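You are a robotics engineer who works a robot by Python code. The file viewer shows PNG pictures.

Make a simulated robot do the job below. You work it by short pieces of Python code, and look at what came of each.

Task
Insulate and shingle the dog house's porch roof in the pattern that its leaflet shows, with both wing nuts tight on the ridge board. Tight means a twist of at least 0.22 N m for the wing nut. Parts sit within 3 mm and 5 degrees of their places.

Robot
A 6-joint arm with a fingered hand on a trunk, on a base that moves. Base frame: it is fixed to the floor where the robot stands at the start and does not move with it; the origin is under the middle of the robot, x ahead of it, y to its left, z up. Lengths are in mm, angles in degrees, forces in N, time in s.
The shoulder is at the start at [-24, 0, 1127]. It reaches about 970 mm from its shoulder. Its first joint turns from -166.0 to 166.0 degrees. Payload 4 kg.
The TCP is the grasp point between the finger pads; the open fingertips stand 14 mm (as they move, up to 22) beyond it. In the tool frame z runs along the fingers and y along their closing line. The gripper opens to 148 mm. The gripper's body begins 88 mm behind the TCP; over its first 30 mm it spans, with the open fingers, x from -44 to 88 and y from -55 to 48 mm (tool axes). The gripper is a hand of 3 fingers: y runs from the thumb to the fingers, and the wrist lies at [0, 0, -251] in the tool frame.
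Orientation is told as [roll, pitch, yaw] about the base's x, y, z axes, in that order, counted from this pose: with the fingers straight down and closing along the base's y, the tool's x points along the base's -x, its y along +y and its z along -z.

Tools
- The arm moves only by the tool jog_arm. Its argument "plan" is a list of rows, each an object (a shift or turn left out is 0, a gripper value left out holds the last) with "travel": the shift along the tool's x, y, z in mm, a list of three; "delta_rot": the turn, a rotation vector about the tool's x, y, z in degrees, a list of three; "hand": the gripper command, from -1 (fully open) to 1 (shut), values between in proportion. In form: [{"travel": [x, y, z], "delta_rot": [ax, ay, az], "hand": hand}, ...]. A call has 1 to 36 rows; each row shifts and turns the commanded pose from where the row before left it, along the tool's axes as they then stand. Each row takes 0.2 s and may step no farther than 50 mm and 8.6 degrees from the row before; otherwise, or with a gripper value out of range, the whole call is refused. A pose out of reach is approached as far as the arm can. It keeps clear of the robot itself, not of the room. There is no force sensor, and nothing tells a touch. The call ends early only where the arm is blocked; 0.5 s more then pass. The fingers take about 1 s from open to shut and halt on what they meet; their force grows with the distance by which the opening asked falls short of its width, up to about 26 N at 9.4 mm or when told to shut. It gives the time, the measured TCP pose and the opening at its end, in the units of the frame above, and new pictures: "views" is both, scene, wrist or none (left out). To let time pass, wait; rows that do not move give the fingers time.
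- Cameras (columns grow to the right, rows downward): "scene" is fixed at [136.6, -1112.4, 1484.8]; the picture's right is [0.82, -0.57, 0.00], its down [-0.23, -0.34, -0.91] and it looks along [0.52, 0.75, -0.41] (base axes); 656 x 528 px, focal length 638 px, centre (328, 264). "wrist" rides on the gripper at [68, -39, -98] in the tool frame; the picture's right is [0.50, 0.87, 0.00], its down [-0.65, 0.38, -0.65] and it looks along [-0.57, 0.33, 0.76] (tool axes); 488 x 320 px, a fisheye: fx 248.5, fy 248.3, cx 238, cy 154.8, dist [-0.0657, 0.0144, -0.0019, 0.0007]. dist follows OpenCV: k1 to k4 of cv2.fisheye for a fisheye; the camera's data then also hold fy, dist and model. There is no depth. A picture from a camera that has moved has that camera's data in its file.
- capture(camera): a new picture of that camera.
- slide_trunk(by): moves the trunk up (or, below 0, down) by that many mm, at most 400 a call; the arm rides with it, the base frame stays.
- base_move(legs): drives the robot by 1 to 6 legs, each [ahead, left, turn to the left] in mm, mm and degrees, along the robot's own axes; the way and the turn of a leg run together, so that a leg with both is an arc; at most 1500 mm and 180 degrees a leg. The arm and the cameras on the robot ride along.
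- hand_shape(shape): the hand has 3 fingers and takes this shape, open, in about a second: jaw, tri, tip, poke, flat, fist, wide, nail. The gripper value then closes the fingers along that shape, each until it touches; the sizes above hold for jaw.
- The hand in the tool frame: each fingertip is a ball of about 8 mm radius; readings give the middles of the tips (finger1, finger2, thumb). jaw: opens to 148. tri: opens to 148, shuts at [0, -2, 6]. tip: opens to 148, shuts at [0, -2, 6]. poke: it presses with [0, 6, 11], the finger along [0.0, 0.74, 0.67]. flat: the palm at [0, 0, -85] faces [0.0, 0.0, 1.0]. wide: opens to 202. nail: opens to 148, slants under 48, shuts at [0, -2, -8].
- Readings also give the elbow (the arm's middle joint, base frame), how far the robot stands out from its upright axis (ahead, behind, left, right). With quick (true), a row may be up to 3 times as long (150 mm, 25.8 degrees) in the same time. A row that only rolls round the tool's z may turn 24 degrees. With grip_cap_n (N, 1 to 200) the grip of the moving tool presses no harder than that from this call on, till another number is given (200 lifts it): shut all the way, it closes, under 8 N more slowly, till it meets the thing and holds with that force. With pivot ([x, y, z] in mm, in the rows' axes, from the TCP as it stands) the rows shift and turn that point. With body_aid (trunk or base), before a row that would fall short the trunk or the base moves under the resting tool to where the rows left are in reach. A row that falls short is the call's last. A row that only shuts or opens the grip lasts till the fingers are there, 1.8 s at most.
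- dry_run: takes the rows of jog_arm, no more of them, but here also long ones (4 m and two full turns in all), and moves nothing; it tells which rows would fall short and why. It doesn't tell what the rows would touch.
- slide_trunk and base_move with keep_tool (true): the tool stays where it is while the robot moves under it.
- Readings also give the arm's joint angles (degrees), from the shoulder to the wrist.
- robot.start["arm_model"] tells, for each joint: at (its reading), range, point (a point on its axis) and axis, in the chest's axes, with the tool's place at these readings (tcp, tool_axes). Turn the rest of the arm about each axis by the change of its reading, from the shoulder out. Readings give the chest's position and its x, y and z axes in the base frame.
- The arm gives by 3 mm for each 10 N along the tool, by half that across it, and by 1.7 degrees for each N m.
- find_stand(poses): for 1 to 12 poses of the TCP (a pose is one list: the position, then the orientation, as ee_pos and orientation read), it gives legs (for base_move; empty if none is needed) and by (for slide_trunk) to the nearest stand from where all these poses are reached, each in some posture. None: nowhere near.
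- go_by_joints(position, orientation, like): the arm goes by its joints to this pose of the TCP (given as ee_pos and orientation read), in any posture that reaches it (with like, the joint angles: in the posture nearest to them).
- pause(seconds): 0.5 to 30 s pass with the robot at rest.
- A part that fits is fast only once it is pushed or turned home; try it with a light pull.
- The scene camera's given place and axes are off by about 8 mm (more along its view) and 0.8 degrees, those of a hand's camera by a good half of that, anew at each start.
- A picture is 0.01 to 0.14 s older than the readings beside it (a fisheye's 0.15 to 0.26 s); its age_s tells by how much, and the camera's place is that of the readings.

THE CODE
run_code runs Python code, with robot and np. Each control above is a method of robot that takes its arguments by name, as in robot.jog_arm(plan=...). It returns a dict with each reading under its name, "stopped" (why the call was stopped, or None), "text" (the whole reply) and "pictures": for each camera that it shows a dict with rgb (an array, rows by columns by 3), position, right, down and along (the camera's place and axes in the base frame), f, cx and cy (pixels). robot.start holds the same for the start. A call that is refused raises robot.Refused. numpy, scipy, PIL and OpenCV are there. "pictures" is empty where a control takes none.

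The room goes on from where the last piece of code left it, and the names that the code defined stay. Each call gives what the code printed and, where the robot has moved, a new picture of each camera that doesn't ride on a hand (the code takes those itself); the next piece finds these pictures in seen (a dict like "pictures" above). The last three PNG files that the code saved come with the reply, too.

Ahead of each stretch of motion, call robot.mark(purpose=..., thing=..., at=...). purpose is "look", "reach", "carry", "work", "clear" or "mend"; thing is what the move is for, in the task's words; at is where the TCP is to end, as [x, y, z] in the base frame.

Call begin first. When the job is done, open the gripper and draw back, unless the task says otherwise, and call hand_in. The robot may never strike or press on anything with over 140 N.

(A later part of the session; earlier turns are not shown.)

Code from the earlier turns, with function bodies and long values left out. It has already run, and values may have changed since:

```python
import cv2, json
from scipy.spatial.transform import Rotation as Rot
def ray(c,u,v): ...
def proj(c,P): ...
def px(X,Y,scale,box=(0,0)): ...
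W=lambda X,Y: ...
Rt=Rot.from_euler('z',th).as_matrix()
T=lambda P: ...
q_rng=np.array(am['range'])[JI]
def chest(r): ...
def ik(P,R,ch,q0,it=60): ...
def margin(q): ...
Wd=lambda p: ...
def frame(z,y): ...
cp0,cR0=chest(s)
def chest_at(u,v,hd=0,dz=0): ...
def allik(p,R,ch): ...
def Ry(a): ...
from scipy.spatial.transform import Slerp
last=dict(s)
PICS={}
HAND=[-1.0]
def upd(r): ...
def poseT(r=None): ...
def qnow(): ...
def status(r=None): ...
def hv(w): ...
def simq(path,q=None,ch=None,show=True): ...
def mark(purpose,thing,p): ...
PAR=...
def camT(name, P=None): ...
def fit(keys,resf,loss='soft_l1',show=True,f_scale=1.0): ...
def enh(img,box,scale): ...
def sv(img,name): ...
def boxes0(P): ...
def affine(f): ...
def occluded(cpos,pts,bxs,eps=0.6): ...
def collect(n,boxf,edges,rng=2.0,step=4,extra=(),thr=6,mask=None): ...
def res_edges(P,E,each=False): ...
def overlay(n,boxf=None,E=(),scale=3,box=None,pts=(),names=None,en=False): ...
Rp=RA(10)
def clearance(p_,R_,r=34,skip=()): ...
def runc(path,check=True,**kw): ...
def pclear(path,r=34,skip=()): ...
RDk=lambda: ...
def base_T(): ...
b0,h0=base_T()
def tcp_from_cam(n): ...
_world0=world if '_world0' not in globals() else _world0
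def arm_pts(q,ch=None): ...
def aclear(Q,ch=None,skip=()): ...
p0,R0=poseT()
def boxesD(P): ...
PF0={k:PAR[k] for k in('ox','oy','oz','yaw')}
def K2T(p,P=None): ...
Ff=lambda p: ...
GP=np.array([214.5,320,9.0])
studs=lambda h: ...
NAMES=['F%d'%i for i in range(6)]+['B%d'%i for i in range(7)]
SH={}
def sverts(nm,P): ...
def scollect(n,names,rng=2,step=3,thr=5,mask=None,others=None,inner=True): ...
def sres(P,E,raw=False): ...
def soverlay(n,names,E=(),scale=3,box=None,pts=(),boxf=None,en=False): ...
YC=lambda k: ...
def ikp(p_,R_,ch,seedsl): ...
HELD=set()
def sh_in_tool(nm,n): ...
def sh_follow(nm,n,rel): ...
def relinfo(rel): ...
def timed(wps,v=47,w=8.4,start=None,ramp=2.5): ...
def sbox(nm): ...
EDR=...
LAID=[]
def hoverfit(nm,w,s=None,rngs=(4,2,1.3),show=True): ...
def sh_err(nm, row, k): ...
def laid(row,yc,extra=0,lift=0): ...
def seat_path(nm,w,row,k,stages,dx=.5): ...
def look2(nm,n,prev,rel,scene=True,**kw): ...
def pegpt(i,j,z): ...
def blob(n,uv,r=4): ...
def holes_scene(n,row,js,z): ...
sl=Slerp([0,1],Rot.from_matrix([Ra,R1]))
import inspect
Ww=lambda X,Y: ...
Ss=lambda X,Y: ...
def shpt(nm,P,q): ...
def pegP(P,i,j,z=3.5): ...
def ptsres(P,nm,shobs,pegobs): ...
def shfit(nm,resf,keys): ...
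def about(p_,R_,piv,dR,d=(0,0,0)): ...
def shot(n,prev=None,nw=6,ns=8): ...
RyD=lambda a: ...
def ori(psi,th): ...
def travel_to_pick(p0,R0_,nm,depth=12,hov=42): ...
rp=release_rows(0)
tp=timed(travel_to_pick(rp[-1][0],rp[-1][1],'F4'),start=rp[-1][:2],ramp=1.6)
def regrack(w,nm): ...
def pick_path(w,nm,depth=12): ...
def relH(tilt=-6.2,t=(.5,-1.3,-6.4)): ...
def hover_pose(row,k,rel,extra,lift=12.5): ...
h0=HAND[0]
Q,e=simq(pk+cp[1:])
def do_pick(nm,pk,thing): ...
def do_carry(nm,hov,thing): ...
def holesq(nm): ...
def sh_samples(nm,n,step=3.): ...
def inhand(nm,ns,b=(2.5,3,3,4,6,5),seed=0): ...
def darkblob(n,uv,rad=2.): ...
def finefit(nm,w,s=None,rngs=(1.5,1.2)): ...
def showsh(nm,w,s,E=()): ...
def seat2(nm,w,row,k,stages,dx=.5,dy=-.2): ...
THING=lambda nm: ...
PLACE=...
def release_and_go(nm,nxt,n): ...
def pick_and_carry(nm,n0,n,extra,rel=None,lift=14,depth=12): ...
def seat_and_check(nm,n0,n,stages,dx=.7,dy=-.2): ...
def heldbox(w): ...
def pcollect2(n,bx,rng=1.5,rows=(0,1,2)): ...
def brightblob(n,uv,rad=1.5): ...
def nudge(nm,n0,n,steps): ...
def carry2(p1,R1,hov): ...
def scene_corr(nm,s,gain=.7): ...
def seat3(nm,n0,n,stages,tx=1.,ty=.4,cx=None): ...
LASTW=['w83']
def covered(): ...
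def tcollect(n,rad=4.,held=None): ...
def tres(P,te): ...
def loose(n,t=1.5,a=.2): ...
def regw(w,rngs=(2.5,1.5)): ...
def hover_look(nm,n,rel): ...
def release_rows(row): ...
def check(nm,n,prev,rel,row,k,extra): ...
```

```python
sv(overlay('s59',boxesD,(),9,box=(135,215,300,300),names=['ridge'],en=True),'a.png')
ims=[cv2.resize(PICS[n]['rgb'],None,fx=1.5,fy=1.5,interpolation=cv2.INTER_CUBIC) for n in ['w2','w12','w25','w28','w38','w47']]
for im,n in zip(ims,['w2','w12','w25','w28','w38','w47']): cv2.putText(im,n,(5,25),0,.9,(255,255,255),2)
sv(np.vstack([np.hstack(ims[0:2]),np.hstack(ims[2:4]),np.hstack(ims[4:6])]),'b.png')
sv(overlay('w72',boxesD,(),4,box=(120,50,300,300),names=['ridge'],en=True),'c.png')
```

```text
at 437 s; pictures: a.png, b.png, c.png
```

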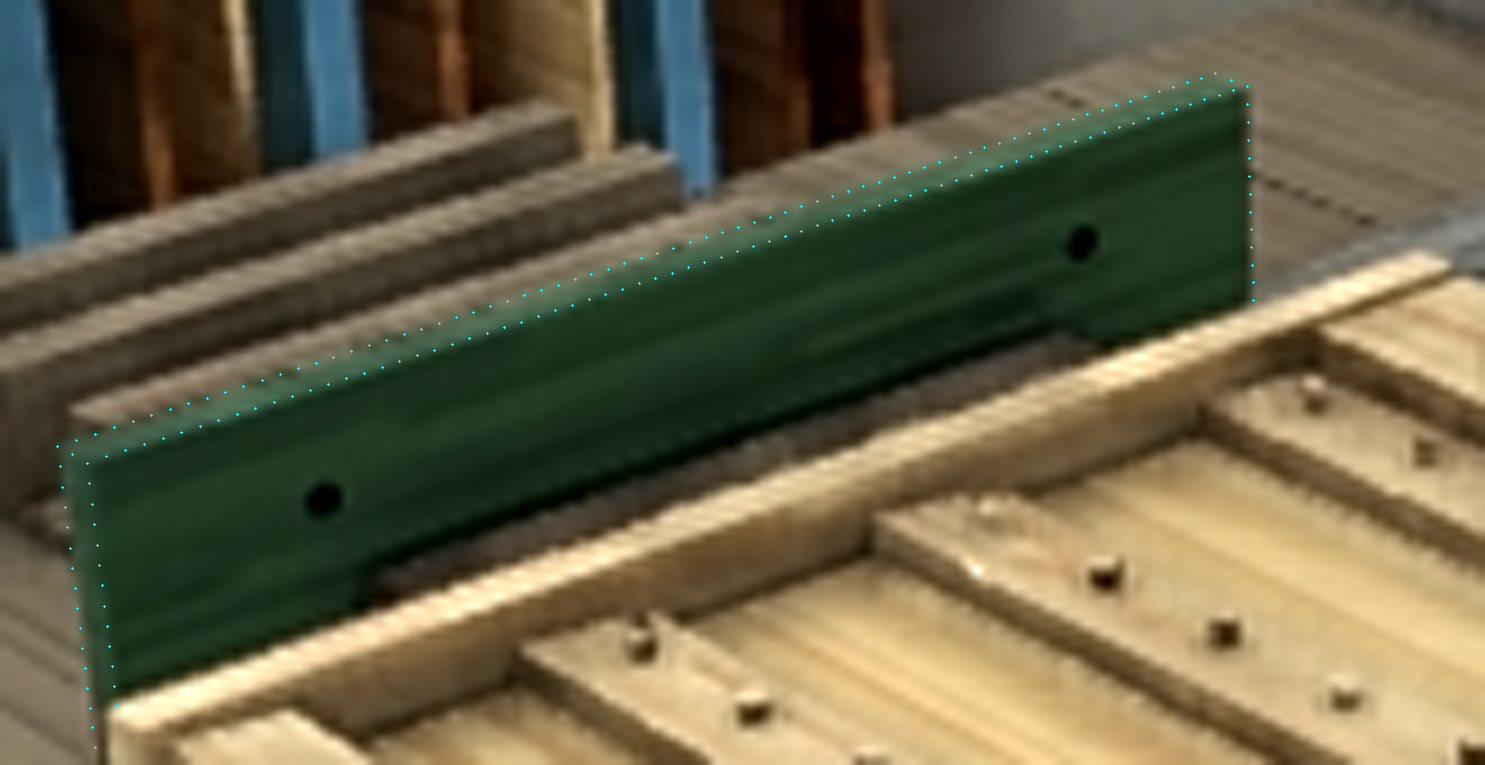

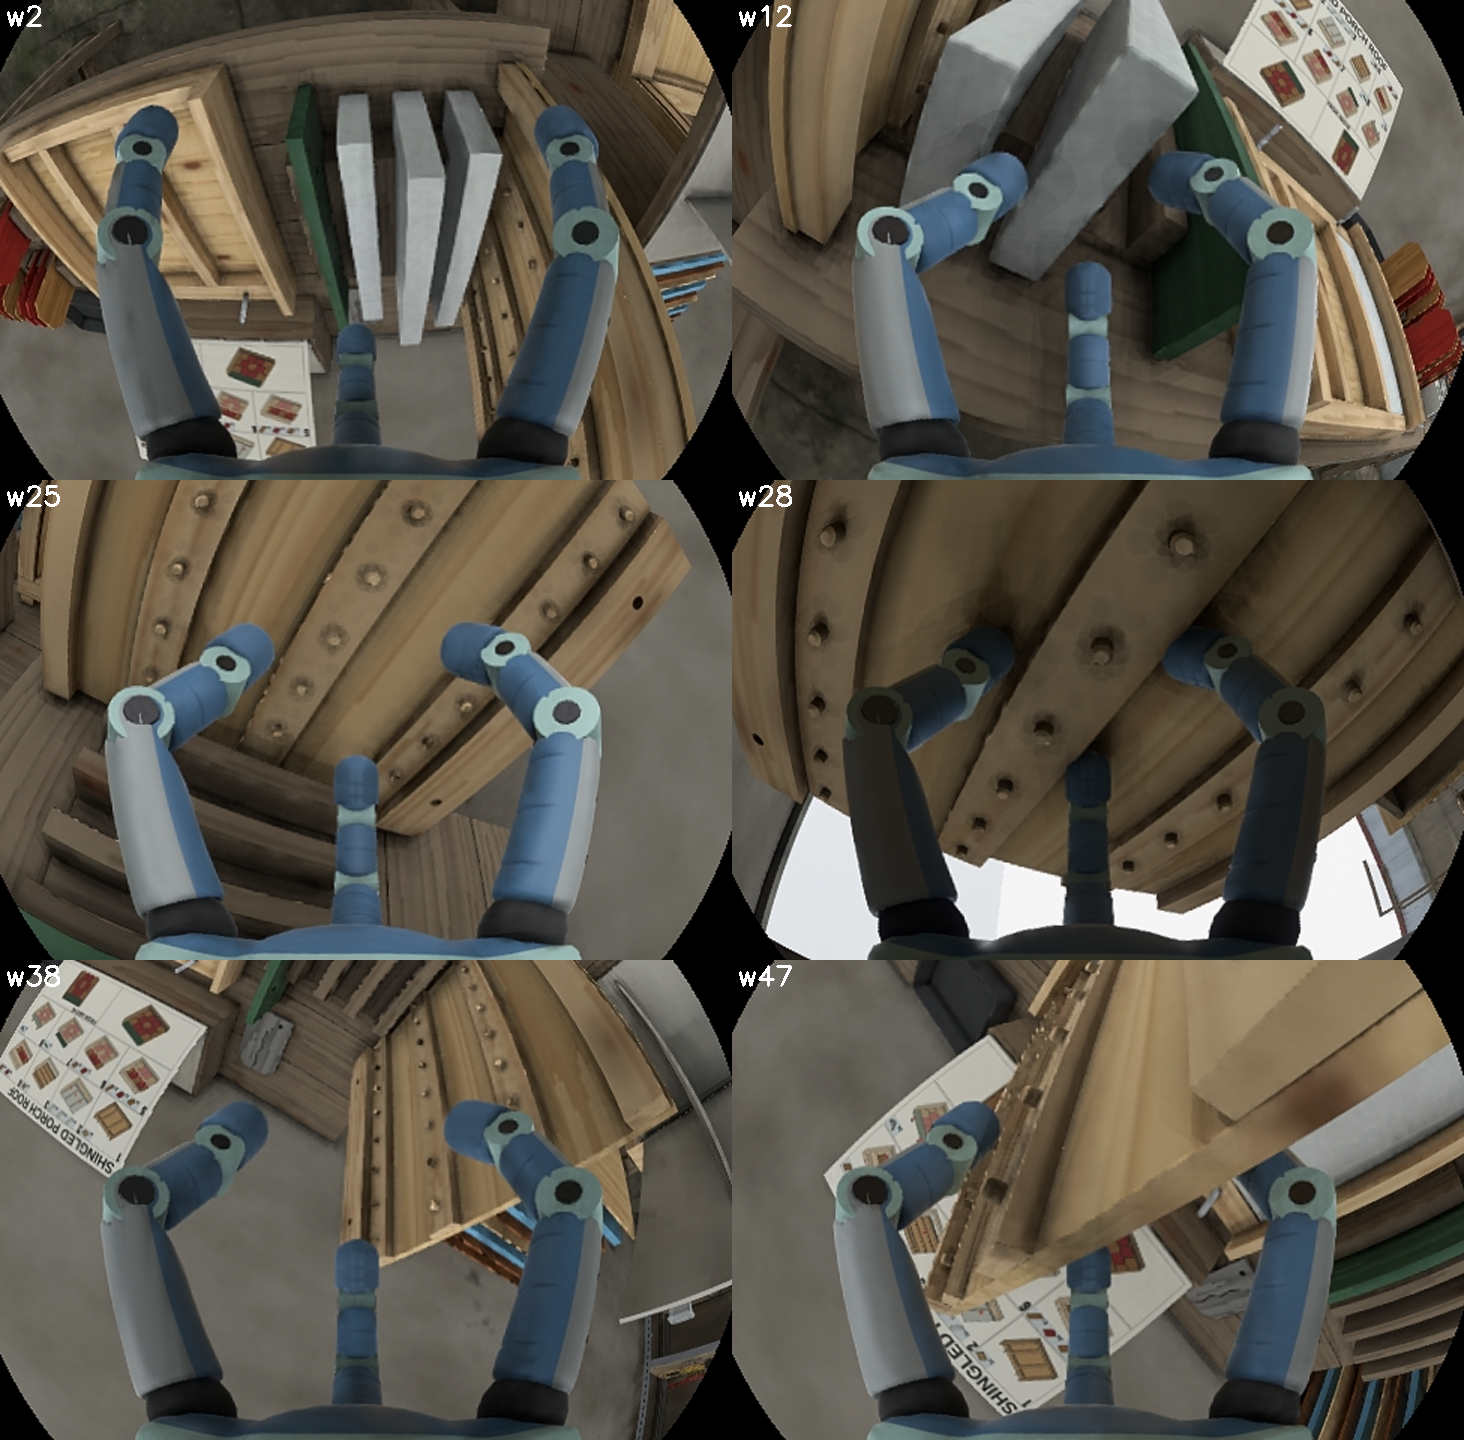

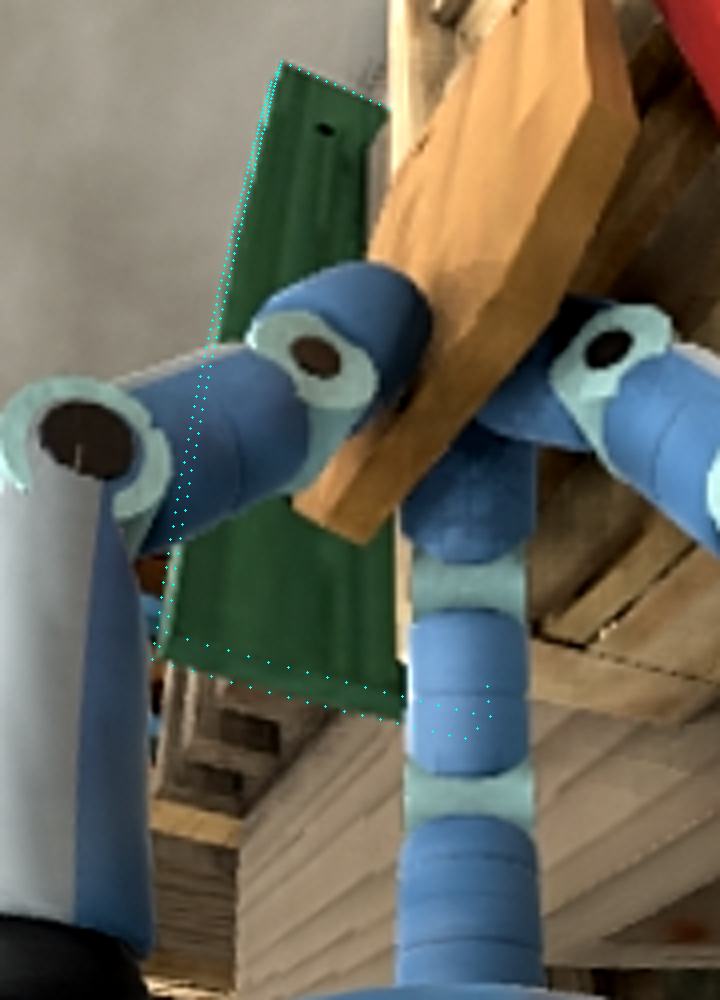

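```python
sv(overlay('w12',boxesD,(),7,box=(250,110,390,260),names=['ridge'],en=True),'a.png')
sv(overlay('w2',boxesD,(),6,box=(165,45,265,235),names=['ridge'],en=True),'b.png')
def inK(p_):
    M,o=affine(lambda q:K2T(q)); return (np.array(p_)-o)@M
def hitK(n,uv,axis,val):
    M,o=affine(lambda q:K2T(q)); o_,d_=ray(camT(n),*uv); a=(o_-o)@M; d_=d_@M; return a+d_*(val-a[axis])/d_[axis]
S9=lambda X,Y:px(X,Y,9,(135,215))
for uv in(S9(324,498),S9(1081,243)): print('hole',hitK('s59',uv,1,PAR['gv']))
for uv in(S9(380,568),S9(1058,333)): print('rail1',hitK('s59',uv,1,PAR['gv']-1.5))
for uv in(S9(78,408),): print('rail?',[hitK('s59',uv,0,u_).round() for u_ in(100,108,116)])
print(hitK('w72',px(325,130,4,(120,50)),1,PAR['gv']))
```

```text
hole [ 94.3 474.   62.6]
hole [334.7 474.   62.1]
rail1 [107.  472.5  39.7]
rail1 [324.1 472.5  38.8]
rail? [array([100., 604.,  44.]), array([108., 619.,  36.]), array([116., 635.,  29.])]
[334.2 474.   61.9]
at 437 s; pictures: a.png, b.png
```

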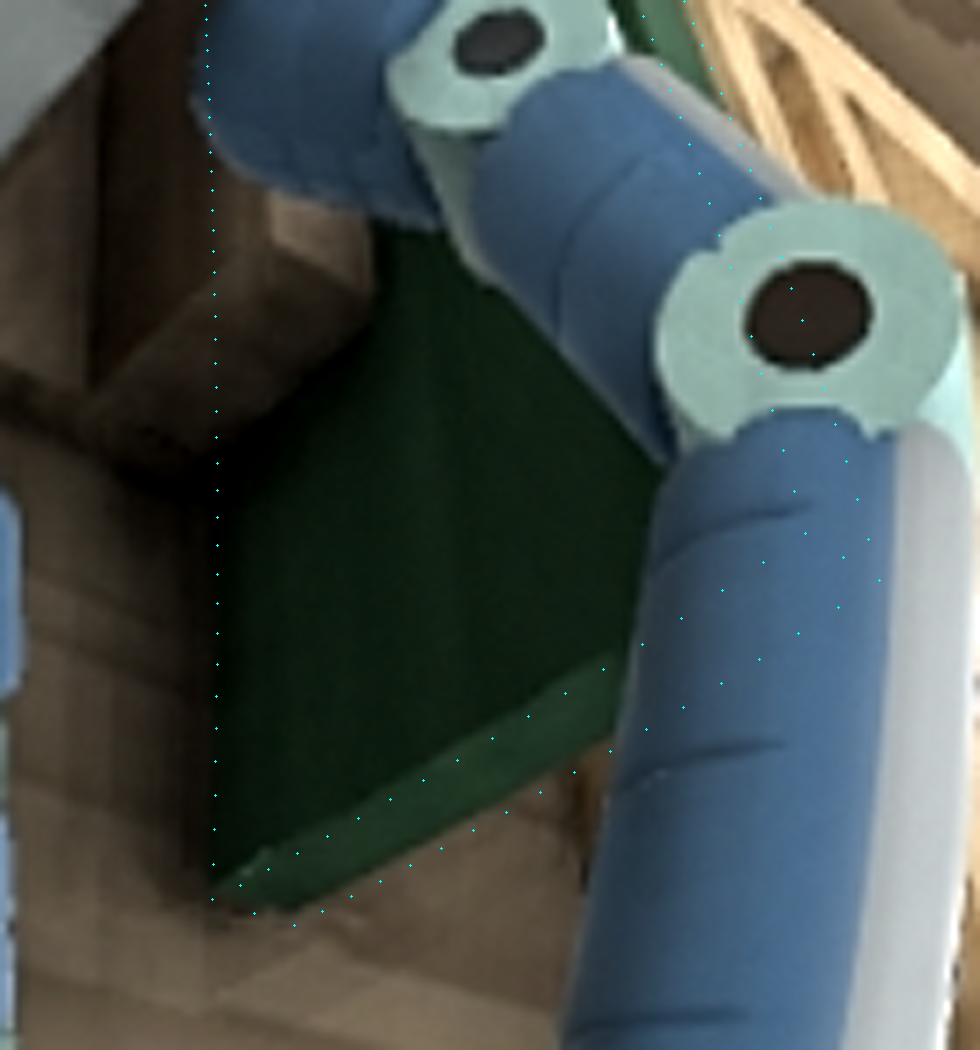

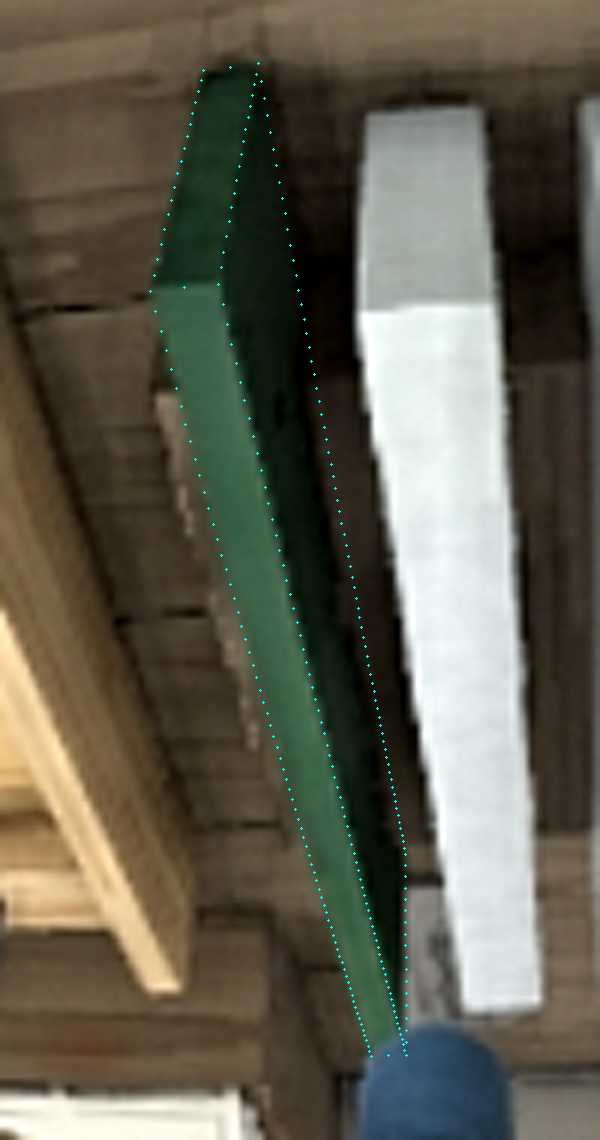

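```python
print(last['stands out'],last['trunk travel left (down, up)'],last['chest position'],last['chest axes'],last['robot x, y, heading'],cp0,q_rng)
print(last['text'])
print([s_.round(1) for s_ in studs(60)], K2T([214,480.8,92.1]), Ff([-22,0,-9]),Ff([-22,400,-9]))
for ub in(-276,-262,-250):
  for vb in(150,200,230):
    ch=chest_at(ub,vb); out=[]
    for p_,R_ in[(K2T([214,480.8,85]),ori(-90,90)),(np.array([157,290,72.]),ori(-90,25)),(np.array([157,245,65.]),ori(-90,90)),(np.array([392,205,62.]),ori(-180,90)),(np.array([392,205,130.]),ori(-180,90)),(np.array([75,-150,15.]),ori(-90,90)),(studs(85)[0],ori(-180,90)),(studs(85)[1],ori(-180,90)),(studs(120)[1],ori(-180,90))]:
        q=ikp(p_,R_,ch,[np.array([0,45,55,0,75,-45.]),np.array([-30,20,100,0,50,-60.]),np.array([-40,30,100,60,70,-90.])]); out.append(None if q is None else (int(q[2]),int(margin(q))))
    print(ub,vb,out)
sv(enh(PICS['s107']['rgb'],(0,260,420,528),3),'a.png')
```

```text
[563.0, 277.0, 634.0, 260.0] [-276.0, 40.0] [248.6, -628.8, 1130.4] [[0.9756, 0.1763, -0.1306], [-0.1778, 0.9841, 0.0], [0.1286, 0.0232, 0.9914]] [301.0, -618.3, 10.1] [ -53.1    0.2 1131. ] [[-164.  164.]
 [ -84.  118.]
 [   2.  147.]
 [-164.  164.]
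 [-115.  115.]
 [-172.  172.]]
time_s: 436.8
ee_pos: [733.0, 33.5, 917.4]
orientation: [-73.7, -1.5, 97.3]
width: 7.7
shape: jaw
fingertips: [[8.4, 3.9, 4.5], [-5.7, 3.9, 5.1], [0.1, -13.9, 6.5]]
joint angles: [-59.5, 72.1, 0.0, 54.2, -99.9, 62.3, -51.6]
elbow: [416.0, -275.6, 1180.1]
trunk travel left (down, up): [-276.0, 40.0]
robot x, y, heading: [301.0, -618.3, 10.1]
stands out: [563.0, 277.0, 634.0, 260.0]
chest position: [248.6, -628.8, 1130.4]
chest axes: [[0.9756, 0.1763, -0.1306], [-0.1778, 0.9841, 0.0], [0.1286, 0.0232, 0.9914]]
[array([405.7,  82.8,  53.4]), array([409.7, 324. ,  53.4])] [246.4 474.8  85.5] [  1.   -2.  -15.6] [  7.6 397.9 -15.6]
-276 150 [(69, 58), (81, 22), (112, 34), (46, 44), (43, 40), (109, 35), (37, 35), None, None]
-276 200 [(77, 61), (89, 27), (113, 33), (47, 45), (44, 40), (102, 31), (31, 29), (26, 24), (22, 20)]
-276 230 [(81, 63), (93, 30), (114, 32), (47, 45), (44, 40), (97, 29), (25, 23), (31, 29), (28, 26)]
-262 150 [(73, 59), (84, 23), (115, 31), (53, 51), (50, 44), (111, 33), (45, 43), (30, 28), (27, 25)]
-262 200 [(80, 63), (92, 28), (116, 30), (54, 51), (51, 44), (104, 29), (41, 39), (38, 36), (36, 34)]
-262 230 [(84, 62), (96, 31), (117, 29), (54, 51), (51, 44), (99, 27), (38, 36), (41, 39), (40, 38)]
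-250 150 [(76, 61), (86, 24), (117, 29), (58, 53), (56, 46), (113, 31), (51, 48), (39, 37), (37, 35)]
-250 200 [(83, 63), (94, 29), (119, 27), (59, 54), (57, 47), (106, 28), (48, 46), (45, 43), (44, 42)]
-250 230 [(87, 59), (98, 31), (119, 27), (59, 54), (56, 47), (101, 26), (45, 43), (48, 46), (46, 43)]
at 437 s; pictures: a.png
```

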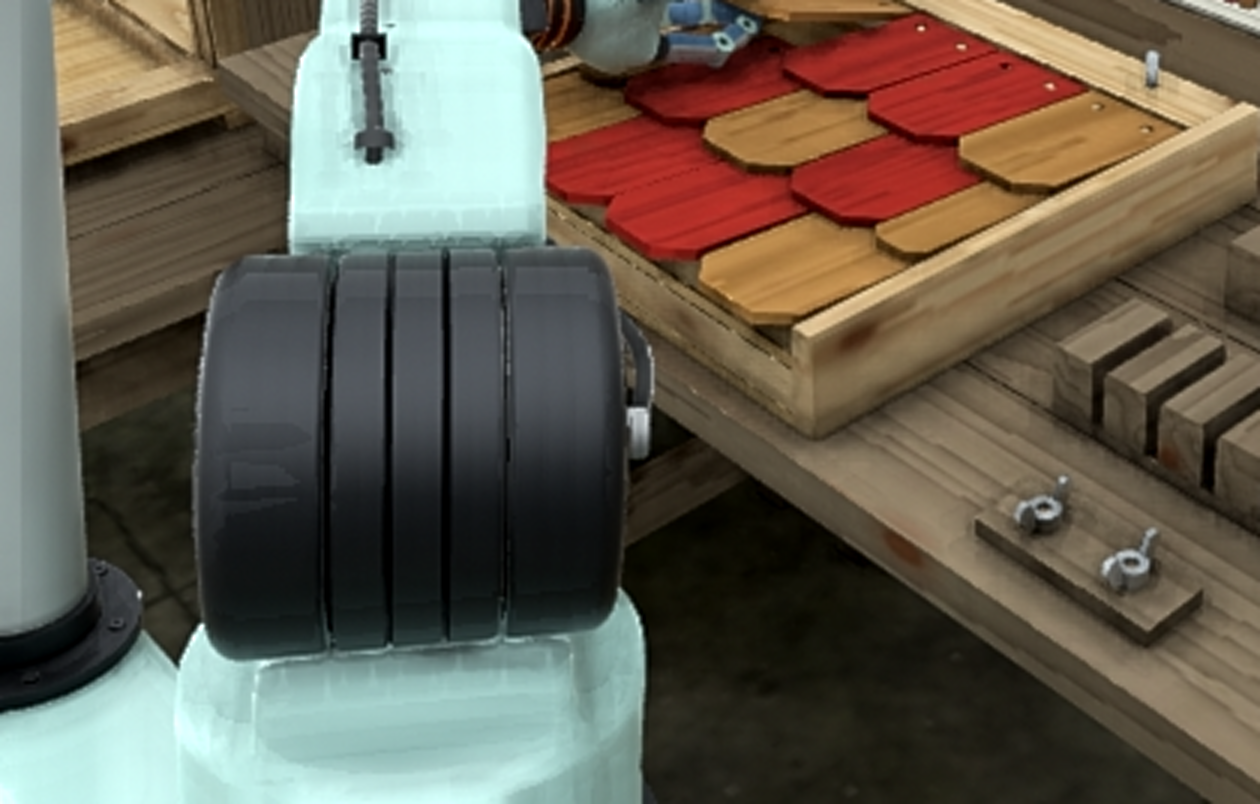

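```python
print([(n,T(PICS[n]['ch'][0]).round()[:2].tolist()) for n in ['w2','w10','w45','w50','w55','w58','w60']])
PAR.update(GL=363.55,GW=92.1,Gt=13.6,Ghy=16.25,Ghx=120.1)
Mk,ok_=affine(lambda q:K2T(q)); GP=[K2T([PAR['gu']+PAR['gL']/2,PAR['gv']+6.8,46.05]),Mk@np.array([[1,0,0],[0,0,-1],[0,1,0.]])]
def gpose(P=None):
    P=P or PAR; p_,R_=GP
    if 'Gdx' in P: return p_+R_@np.array([P['Gd'+k] for k in 'xyz']),R_@Rot.from_rotvec(np.radians([P['Gd'+k] for k in 'abc'])).as_matrix()
    return p_,R_
def boxG(P):
    p_,R_=gpose(P); h=np.array([P['GL'],P['GW'],P['Gt']])/2; return {'G':((lambda q:p_+np.array(q,float)@R_.T),-h,h)}
def gpt(q,P=None): p_,R_=gpose(P); return p_+np.array(q,float)@R_.T
gholes=lambda P=None,z=1:gpt([[s_*PAR['Ghx'],PAR['Ghy'],z*PAR['Gt']/2] for s_ in(-1,1)],P)
GDEPTH=14.5
def gpick():
    p_,R_=GP; Rt_=frame(-R_[:,1],-R_[:,2]); return gpt([0,PAR['GW']/2-GDEPTH,0])-Rt_@[0,-7,6.],Rt_
pp,Rp=gpick(); print(pp,Rp.round(2))
UB,VB=-276.,208.; b0=base_T()[0]; dB=np.array([UB-b0[0],VB-b0[1],0]); ready=pp+[0,0,48]-dB; print(dB,ready)
rp=release_rows(2); h0=HAND[0]; HAND[0]=rp[-1][2]; p0,R0b=rp[-1][:2]; sl=Slerp([0,1],Rot.from_matrix([R0b,Rp])); r_s=lambda t:sl(t).as_matrix(); HG=hv(48)
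tp=timed([(p0+[-14,-18,42],r_s(.1),HG),(.5*p0+.5*ready+[-8,0,45],r_s(.62),HG),(ready,Rp,HG)],start=rp[-1][:2],ramp=1.6); HAND[0]=h0
SH['B0']=laid(2,YC(3)); HELD.discard('B0'); Q,e=simq(rp+tp[1:]); print(pclear(tp[1:]),aclear(Q)); print(min(clearance(ready+dB*t,Rp,32) for t in np.linspace(0,1,30)))
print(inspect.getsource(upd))
```

```text
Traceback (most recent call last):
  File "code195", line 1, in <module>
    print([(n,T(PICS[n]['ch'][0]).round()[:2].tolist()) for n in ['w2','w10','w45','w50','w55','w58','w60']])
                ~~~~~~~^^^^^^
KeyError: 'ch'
at 437 s; pictures: none, as the robot has not moved
```

```python
print([(n,T(PICS[n]['ch'][0]).round()[:2].tolist()) for n in ['w2','w10','w45','w50','w55','w58','w60'] if 'ch' in PICS[n]])
PAR.update(GL=363.55,GW=92.1,Gt=13.6,Ghy=16.25,Ghx=120.1)
Mk,ok_=affine(lambda q:K2T(q)); GP=[K2T([PAR['gu']+PAR['gL']/2,PAR['gv']+6.8,46.05]),Mk@np.array([[1,0,0],[0,0,-1],[0,1,0.]])]
def gpose(P=None):
    P=P or PAR; p_,R_=GP
    if 'Gdx' in P: return p_+R_@np.array([P['Gd'+k] for k in 'xyz']),R_@Rot.from_rotvec(np.radians([P['Gd'+k] for k in 'abc'])).as_matrix()
    return p_,R_
def boxG(P):
    p_,R_=gpose(P); h=np.array([P['GL'],P['GW'],P['Gt']])/2; return {'G':((lambda q:p_+np.array(q,float)@R_.T),-h,h)}
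def gpt(q,P=None): p_,R_=gpose(P); return p_+np.array(q,float)@R_.T
gholes=lambda P=None,z=1:gpt([[s_*PAR['Ghx'],PAR['Ghy'],z*PAR['Gt']/2] for s_ in(-1,1)],P)
GDEPTH=14.5
def gpick():
    p_,R_=GP; Rt_=frame(-R_[:,1],-R_[:,2]); return gpt([0,PAR['GW']/2-GDEPTH,0])-Rt_@[0,-7,6.],Rt_
pp,Rp=gpick(); print(pp,Rp.round(2))
UB,VB=-276.,208.; b0=base_T()[0]; dB=np.array([UB-b0[0],VB-b0[1],0]); ready=pp+[0,0,48]-dB; print(dB,ready)
rp=release_rows(2); h0=HAND[0]; HAND[0]=rp[-1][2]; p0,R0b=rp[-1][:2]; sl=Slerp([0,1],Rot.from_matrix([R0b,Rp])); r_s=lambda t:sl(t).as_matrix(); HG=hv(48)
tp=timed([(p0+[-14,-18,42],r_s(.1),HG),(.5*p0+.5*ready+[-8,0,45],r_s(.62),HG),(ready,Rp,HG)],start=rp[-1][:2],ramp=1.6); HAND[0]=h0
SH['B0']=laid(2,YC(3)); HELD.discard('B0'); Q,e=simq(rp+tp[1:]); print(pclear(tp[1:]),aclear(Q)); print(min(clearance(ready+dB*t,Rp,32) for t in np.linspace(0,1,30)))
```

```text
[]
[246.2 481.8  77. ] [[-1.  0. -0.]
 [ 0.  1. -0.]
 [ 0.  0. -1.]]
[ 22.1 430.2   0. ] [224.1  51.6 125. ]
tips at [ 16.6 138.4  21.9] pitch 11.8
11.5 [(3.7, 'B2'), (2.6, 'B2'), (6.1, 'B2'), (5.9, 'B2'), (2.1, 'B2'), (2.2, 'B2'), (3.4, 'B2')]
rows 20 err 0.2 margin 46 max dq [5. 4. 3. 8. 4. 7.] end [-27.  39.  75.  -4.  59. -61.]
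(13.7, 'B0', 26) (36.8, 'F4', 13)
(25.5, 'ridge', 12)
at 437 s; pictures: none, as the robot has not moved
```

```python
for pk_,ps_,th_ in[((205,322,128),-15,58),((205,310,128),-22,60),((210,300,128),-25,66)]:
    pk_=np.array(pk_,float); Rk=ori(ps_,th_); q=qnow(); Qs=[]
    for t in np.linspace(0,1,12):
        q,e=ik(Wd(pk_),Rt@Rk,chest_at(*(b0+dB[:2]*t)),q); Qs.append(np.r_[q,e])
    ch=chest_at(UB,VB); h0=HAND[0]; HAND[0]=HG; tp2=timed([(pp+[0,0,48],Rp,HG)],start=(pk_,Rk),ramp=1.6); HAND[0]=h0; Q2=[]
    for p_,R_,_ in tp2: q,e=ik(Wd(p_),Rt@R_,ch,q); Q2.append(q)
    print(np.array(Qs)[[0,3,6,9,11]].round()); print(len(tp2),np.abs(np.diff(Q2,axis=0)).max(0).round(),q.round(),pclear(tp2))
```

```text
[[-56.  62.  40. -40.  67. -95.   0.]
 [-50.  43.  79. -48.  49. -84.   0.]
 [-43.  31. 101. -57.  38. -78.   0.]
 [-32.  22. 117. -69.  28. -73.   0.]
 [-22.  18. 124. -79.  21. -70.   0.]]
12 [ 2.  2.  5. 15.  4.  5.] [-27.  39.  76.  -4.  58. -61.] (23.6, 'ridge', 12)
[[-56.  65.  35. -37.  73. -93.   0.]
 [-50.  44.  76. -44.  53. -83.   0.]
 [-42.  32.  99. -52.  42. -78.   0.]
 [-31.  23. 114. -61.  31. -76.   0.]
 [-22.  18. 122. -68.  25. -76.   0.]]
12 [ 2.  2.  5. 11.  4.  4.] [-27.  39.  76.  -4.  58. -61.] (23.8, 'ridge', 12)
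[[-53.  67.  28. -30.  77. -96.   0.]
 [-47.  44.  73. -35.  55. -89.   0.]
 [-39.  32.  95. -40.  43. -88.   0.]
 [-28.  23. 110. -45.  32. -91.   0.]
 [-18.  19. 117. -46.  26. -97.   0.]]
11 [2. 2. 5. 7. 5. 6.] [-27.  39.  76.  -4.  58. -61.] (24.3, 'ridge', 12)
at 437 s; pictures: none, as the robot has not moved
```

```python
h0=HAND[0]; HAND[0]=rp[-1][2]; Rk=ori(-20,60); pk_=np.array([205,312,128.])
tp=timed([(p0+[-12,-8,28],Slerp([0,1],Rot.from_matrix([R0b,Rk]))(.3).as_matrix(),HG),(pk_,Rk,HG)],start=rp[-1][:2],ramp=1.6); HAND[0]=h0
path=rp+tp[1:]; Q,e=simq(path); print(pclear(tp[1:]),aclear(Q))
mark('clear','tan shingle',path[-1][0]); r=runc(path); LAID.append('B0')
shot('108',ns=8); sv(enh(PICS['s108']['rgb'],(165,235,425,405),6),'a.png')
mark('reach','ridge board',pp+[0,0,48]); r=upd(robot.base_move(legs=[[float(dB[0]),float(dB[1]),0.]],keep_tool=True)); status(r); print(base_T(),r['stopped'])
```

```text
rows 11 err 0.1 margin 32 max dq [ 2.  2.  8. 11.  6.  7.] end [-55.  65.  34. -37.  72. -95.]
(11.8, 'B0', 26) (36.8, 'F4', 13)
rows 11 err 0.1 margin 32 max dq [ 2.  2.  8. 11.  6.  7.] end [-55.  65.  34. -37.  72. -95.]
t 440.0 T [204.8 312.6 127.8] z [0.47, -0.171, -0.866] y [-0.815, 0.293, -0.5] w 49.0 q [-55.  65.  35. -37.  71. -95.] stop None
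t 449.7 T [207.  314.2 126.9] z [0.47, -0.176, -0.865] y [-0.811, 0.301, -0.502] w 49.0 q [-21.  19. 121. -68.  24. -78.] stop None
(array([-278.3,  211.5]), 0.0) None
at 450 s; pictures: scene, a.png
```

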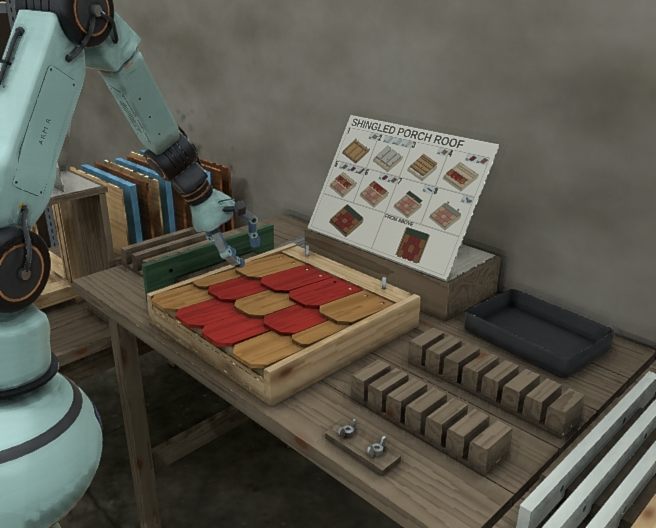

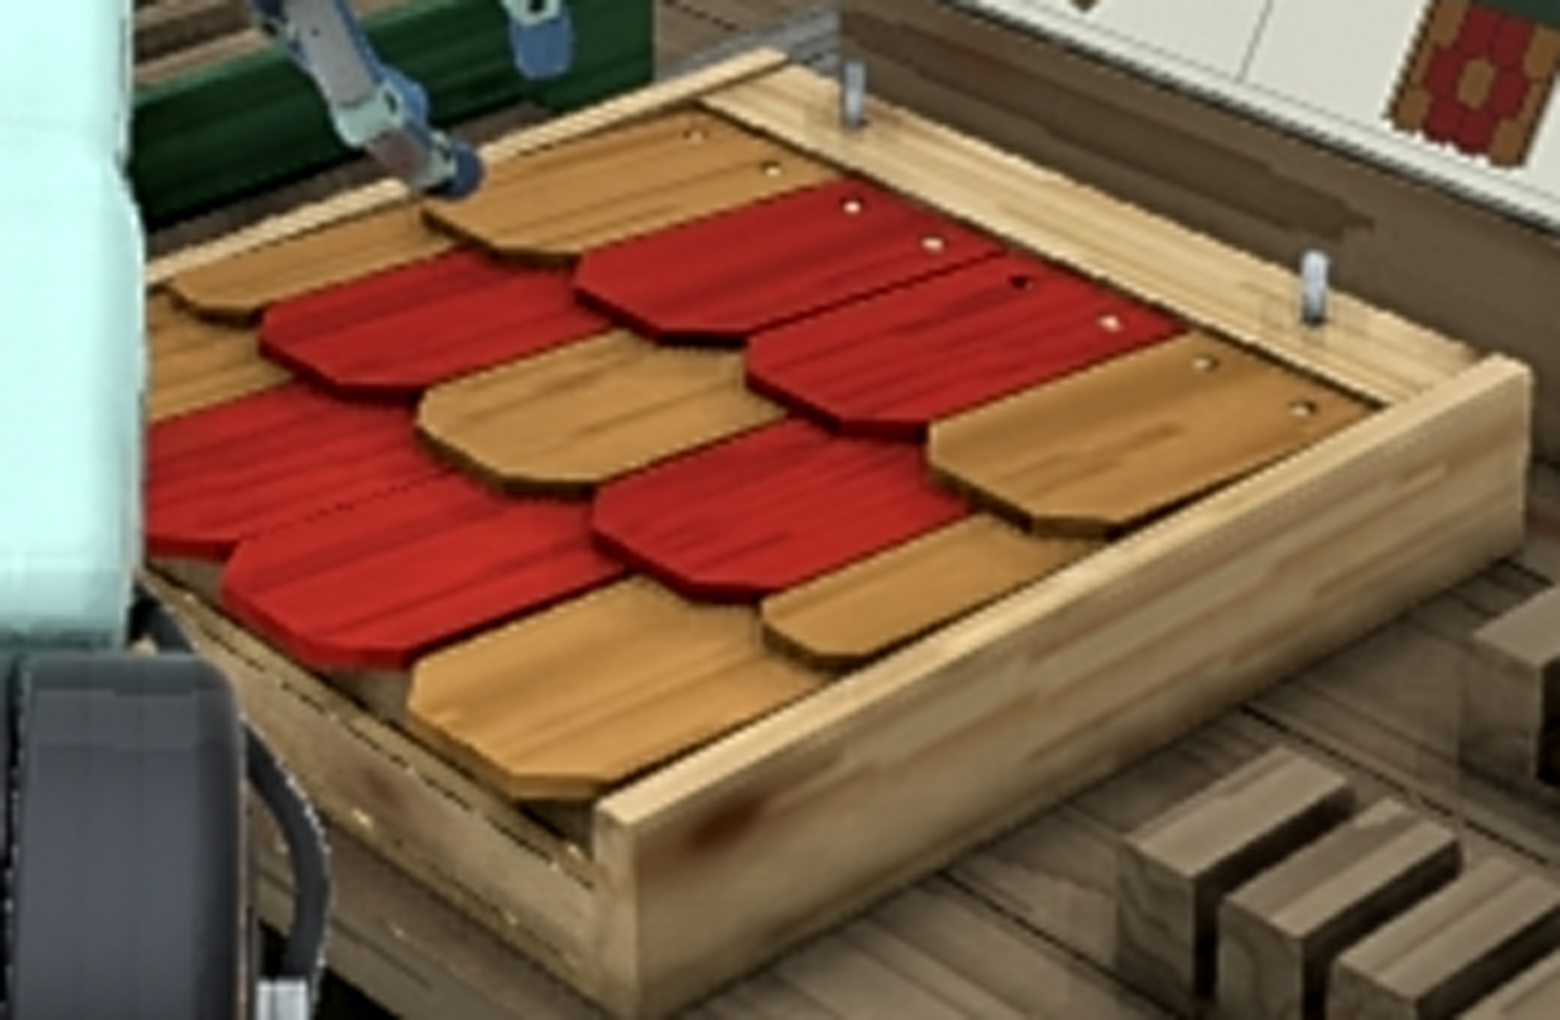

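```python
shot('109'); loose('w109',4,.4)
for x_ in 'xyz': PAR['w109_'+x_]=0.
for nm in LAID: ps=laid(PLACE[nm][0],YC(PLACE[nm][1])); SH[nm]=(ps[0]+RDk()@[1,0,0],ps[1])
def regroof(w,rngs=(5,3,2,1.4),extra=(),names=None):
    wk=[w+'_'+x for x in 'xyzabc']
    for rng in rngs:
        ex=[sbox(k) for k in NAMES]+list(extra); Ed=collect(w,boxesD,{k:v for k,v in EDR.items() if k in('kb','sideL','sideR')},rng,thr=5,extra=ex)
        El=scollect(w,names or LAID,rng,thr=6,inner=False)
        if extra:
            El2=[]
            for n,nm,II,uv,nr in El:
                V=sverts(nm,PAR); a=V[II[:,0].astype(int)]; b=V[II[:,1].astype(int)]; ok=~occluded(camT(w)['position'],a+II[:,2:3]*(b-a),list(extra))
                if ok.sum()>=3: El2.append((n,nm,II[ok],uv[ok],nr[ok]))
            El=El2
        fit(wk,lambda P:np.r_[res_edges(P,Ed)*.7 if Ed else [],sres(P,El)*.5],show=False)
    print(w,'reg',[round(PAR[k],2) for k in wk],'rms',round(sres(PAR,El,True).std(),2)); return Ed,El
Ed,El=regroof('w109'); sv(soverlay('w109',LAID,El,boxf=boxesD,scale=3),'a.png')
off=tcp_from_cam('w109')[0]-poseT()[0]; print(off)
assert np.abs(off).max()<7
tp2=timed([(pp+[0,0,46]-off*[1,1,0],Rp,HG)],ramp=1.6); print(pclear(tp2))
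mark('reach','ridge board',tp2[-1][0]); r=runc(tp2); shot('110','109'); loose('w110',4,.4)
sv(overlay('w110',boxG,(),3),'b.png')
```

```text
w109 reg [-2.12, -5.8, -2.65, 2.25, -0.38, -0.52] rms 0.72
[-4.2 -4.4 -1.3]
(21.9, 'ridge', 12)
rows 11 err 0.1 margin 26 max dq [ 2.  2.  5. 11.  4.  5.] end [-27.  41.  73.  -4.  59. -61.]
t 452.8 T [249.  486.9 124.1] z [0.002, 0.002, -1.0] y [0.003, 1.0, 0.002] w 49.0 q [-27.  40.  74.  -4.  59. -61.] stop None
at 453 s; pictures: scene, a.png, b.png
```

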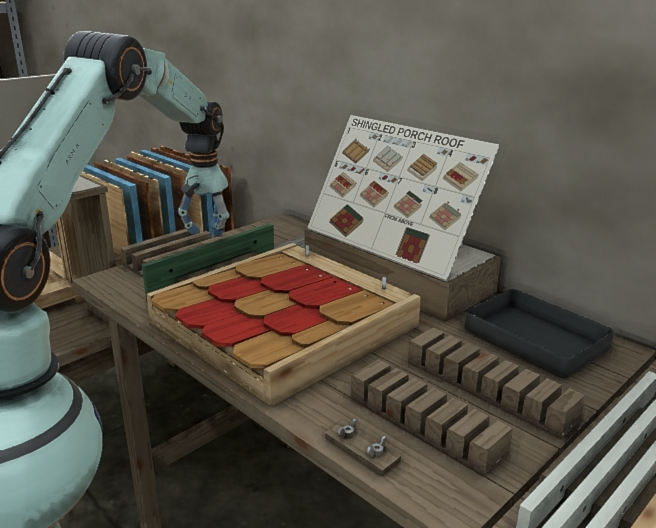

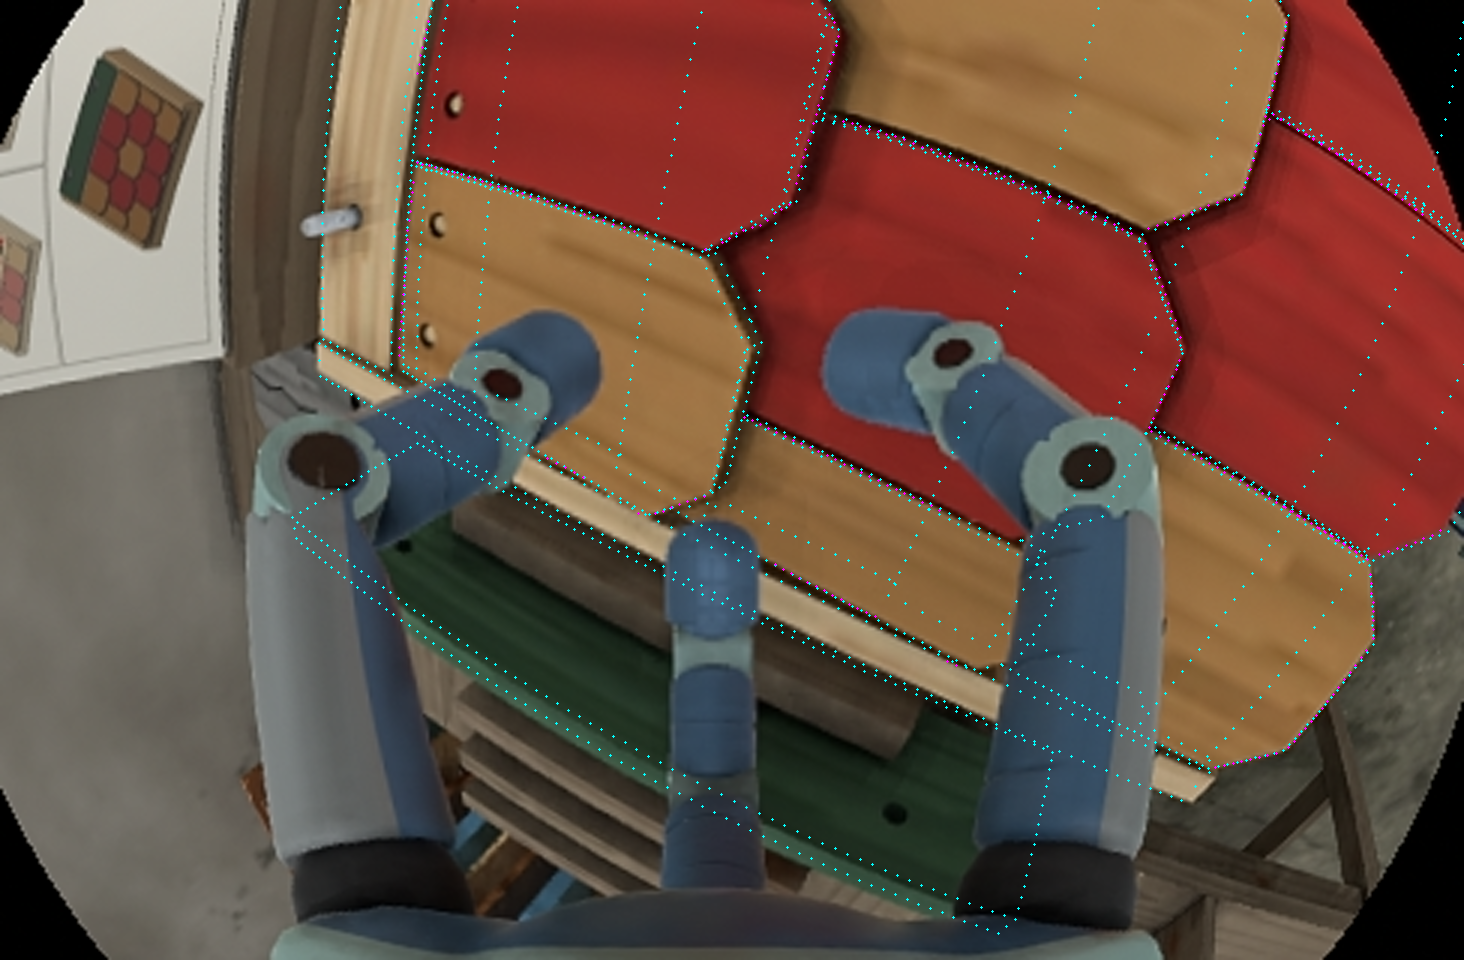

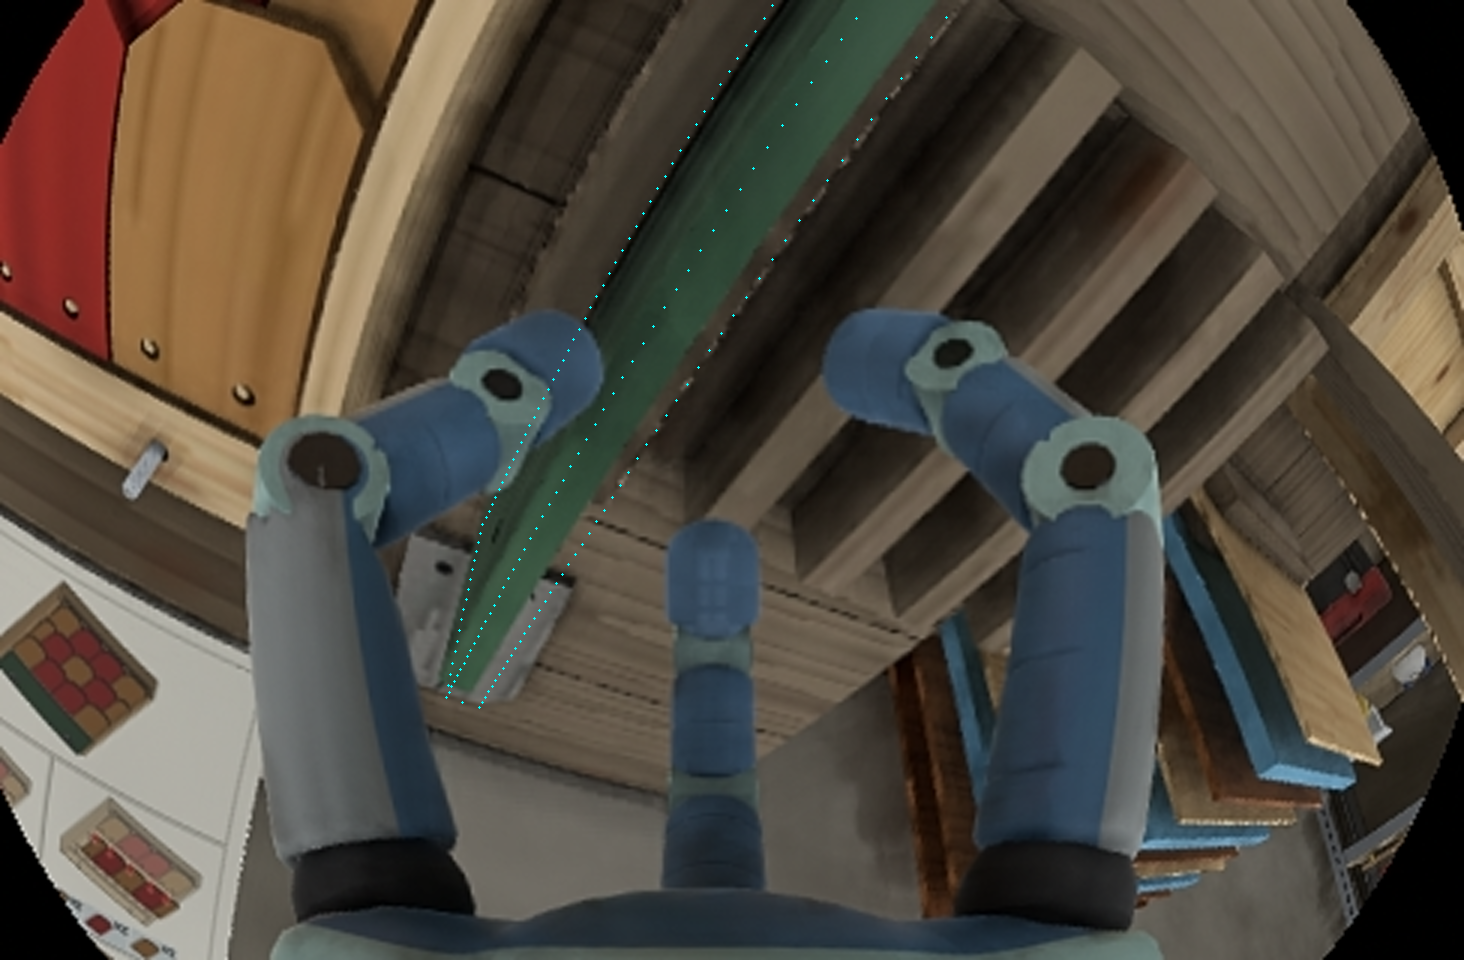

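```python
EDG={'G':' '.join(a+b for a in 'uvh' for b in('00','01','10','11'))}
def ghres(P,obs):
    return np.concatenate([(proj(camT(n,P),gpt([s_*P['Ghx'],P['Ghy'],z*P['Gt']/2],P))[0]-np.array(uv))/sg for n,s_,z,uv,sg in obs]) if obs else np.zeros(0)
for n in('w109','w110'):
    loose(n,3,.08)
    for x_ in 'xyzabc': PAR[n+'_'+x_]=0.
Ed,El=regroof('w109',(4,3,2,1.4))
for x_ in 'xyz': PAR['w110_'+x_]=PAR['w109_'+x_]
wk=['w110_'+x_ for x_ in 'xyzabc']; obs=[('w110',1,1,W(497,531),.7)]
for rng in(7,4,2.5,1.5):
    Eg=collect('w110',boxG,{'G':'u10 u11 v10 h11'},rng,thr=4); Ed=collect('w110',boxesD,{'sideL':'u01 u11','kb':'v01 v11'},min(rng,4),thr=5,extra=[sbox(k) for k in NAMES]); te=tcollect('w110')
    fit(wk,lambda P:np.r_[res_edges(P,Eg),res_edges(P,Ed)*.5,tres(P,te),ghres(P,obs)],show=False)
print([round(PAR[k],2) for k in wk],[(e[6],r_2.mean().round(2)) for e,r_2 in zip(Eg+Ed,res_edges(PAR,Eg+Ed,True))],[(o[0],o[1],o[-1]) for o in te[1]],ghres(PAR,obs))
sv(overlay('w110',lambda P:{**boxG(P),**{k:v for k,v in boxesD(P).items() if k in('sideL','kb')}},Eg+Ed,3,pts=[pegP(PAR,2,j,7) for j in range(4,8)]+studs(83)),'b.png')
pc,Rc=tcp_from_cam('w110'); print(gpick()[0]-pc)
```

```text
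w109 reg [-1.2, -2.22, -1.39, 0.07, -0.25, -0.22] rms 0.69
[4.97, -2.41, -4.87, 0.03, -0.13, 1.33] [('u10', np.float64(0.29)), ('u11', np.float64(-0.42)), ('u01', np.float64(0.47)), ('u11', np.float64(-0.55)), ('v01', np.float64(-0.3)), ('v11', np.float64(0.23))] [] [-2.3  3.5]
[ -5.4  -3.7 -40.2]
at 453 s; pictures: b.png
```

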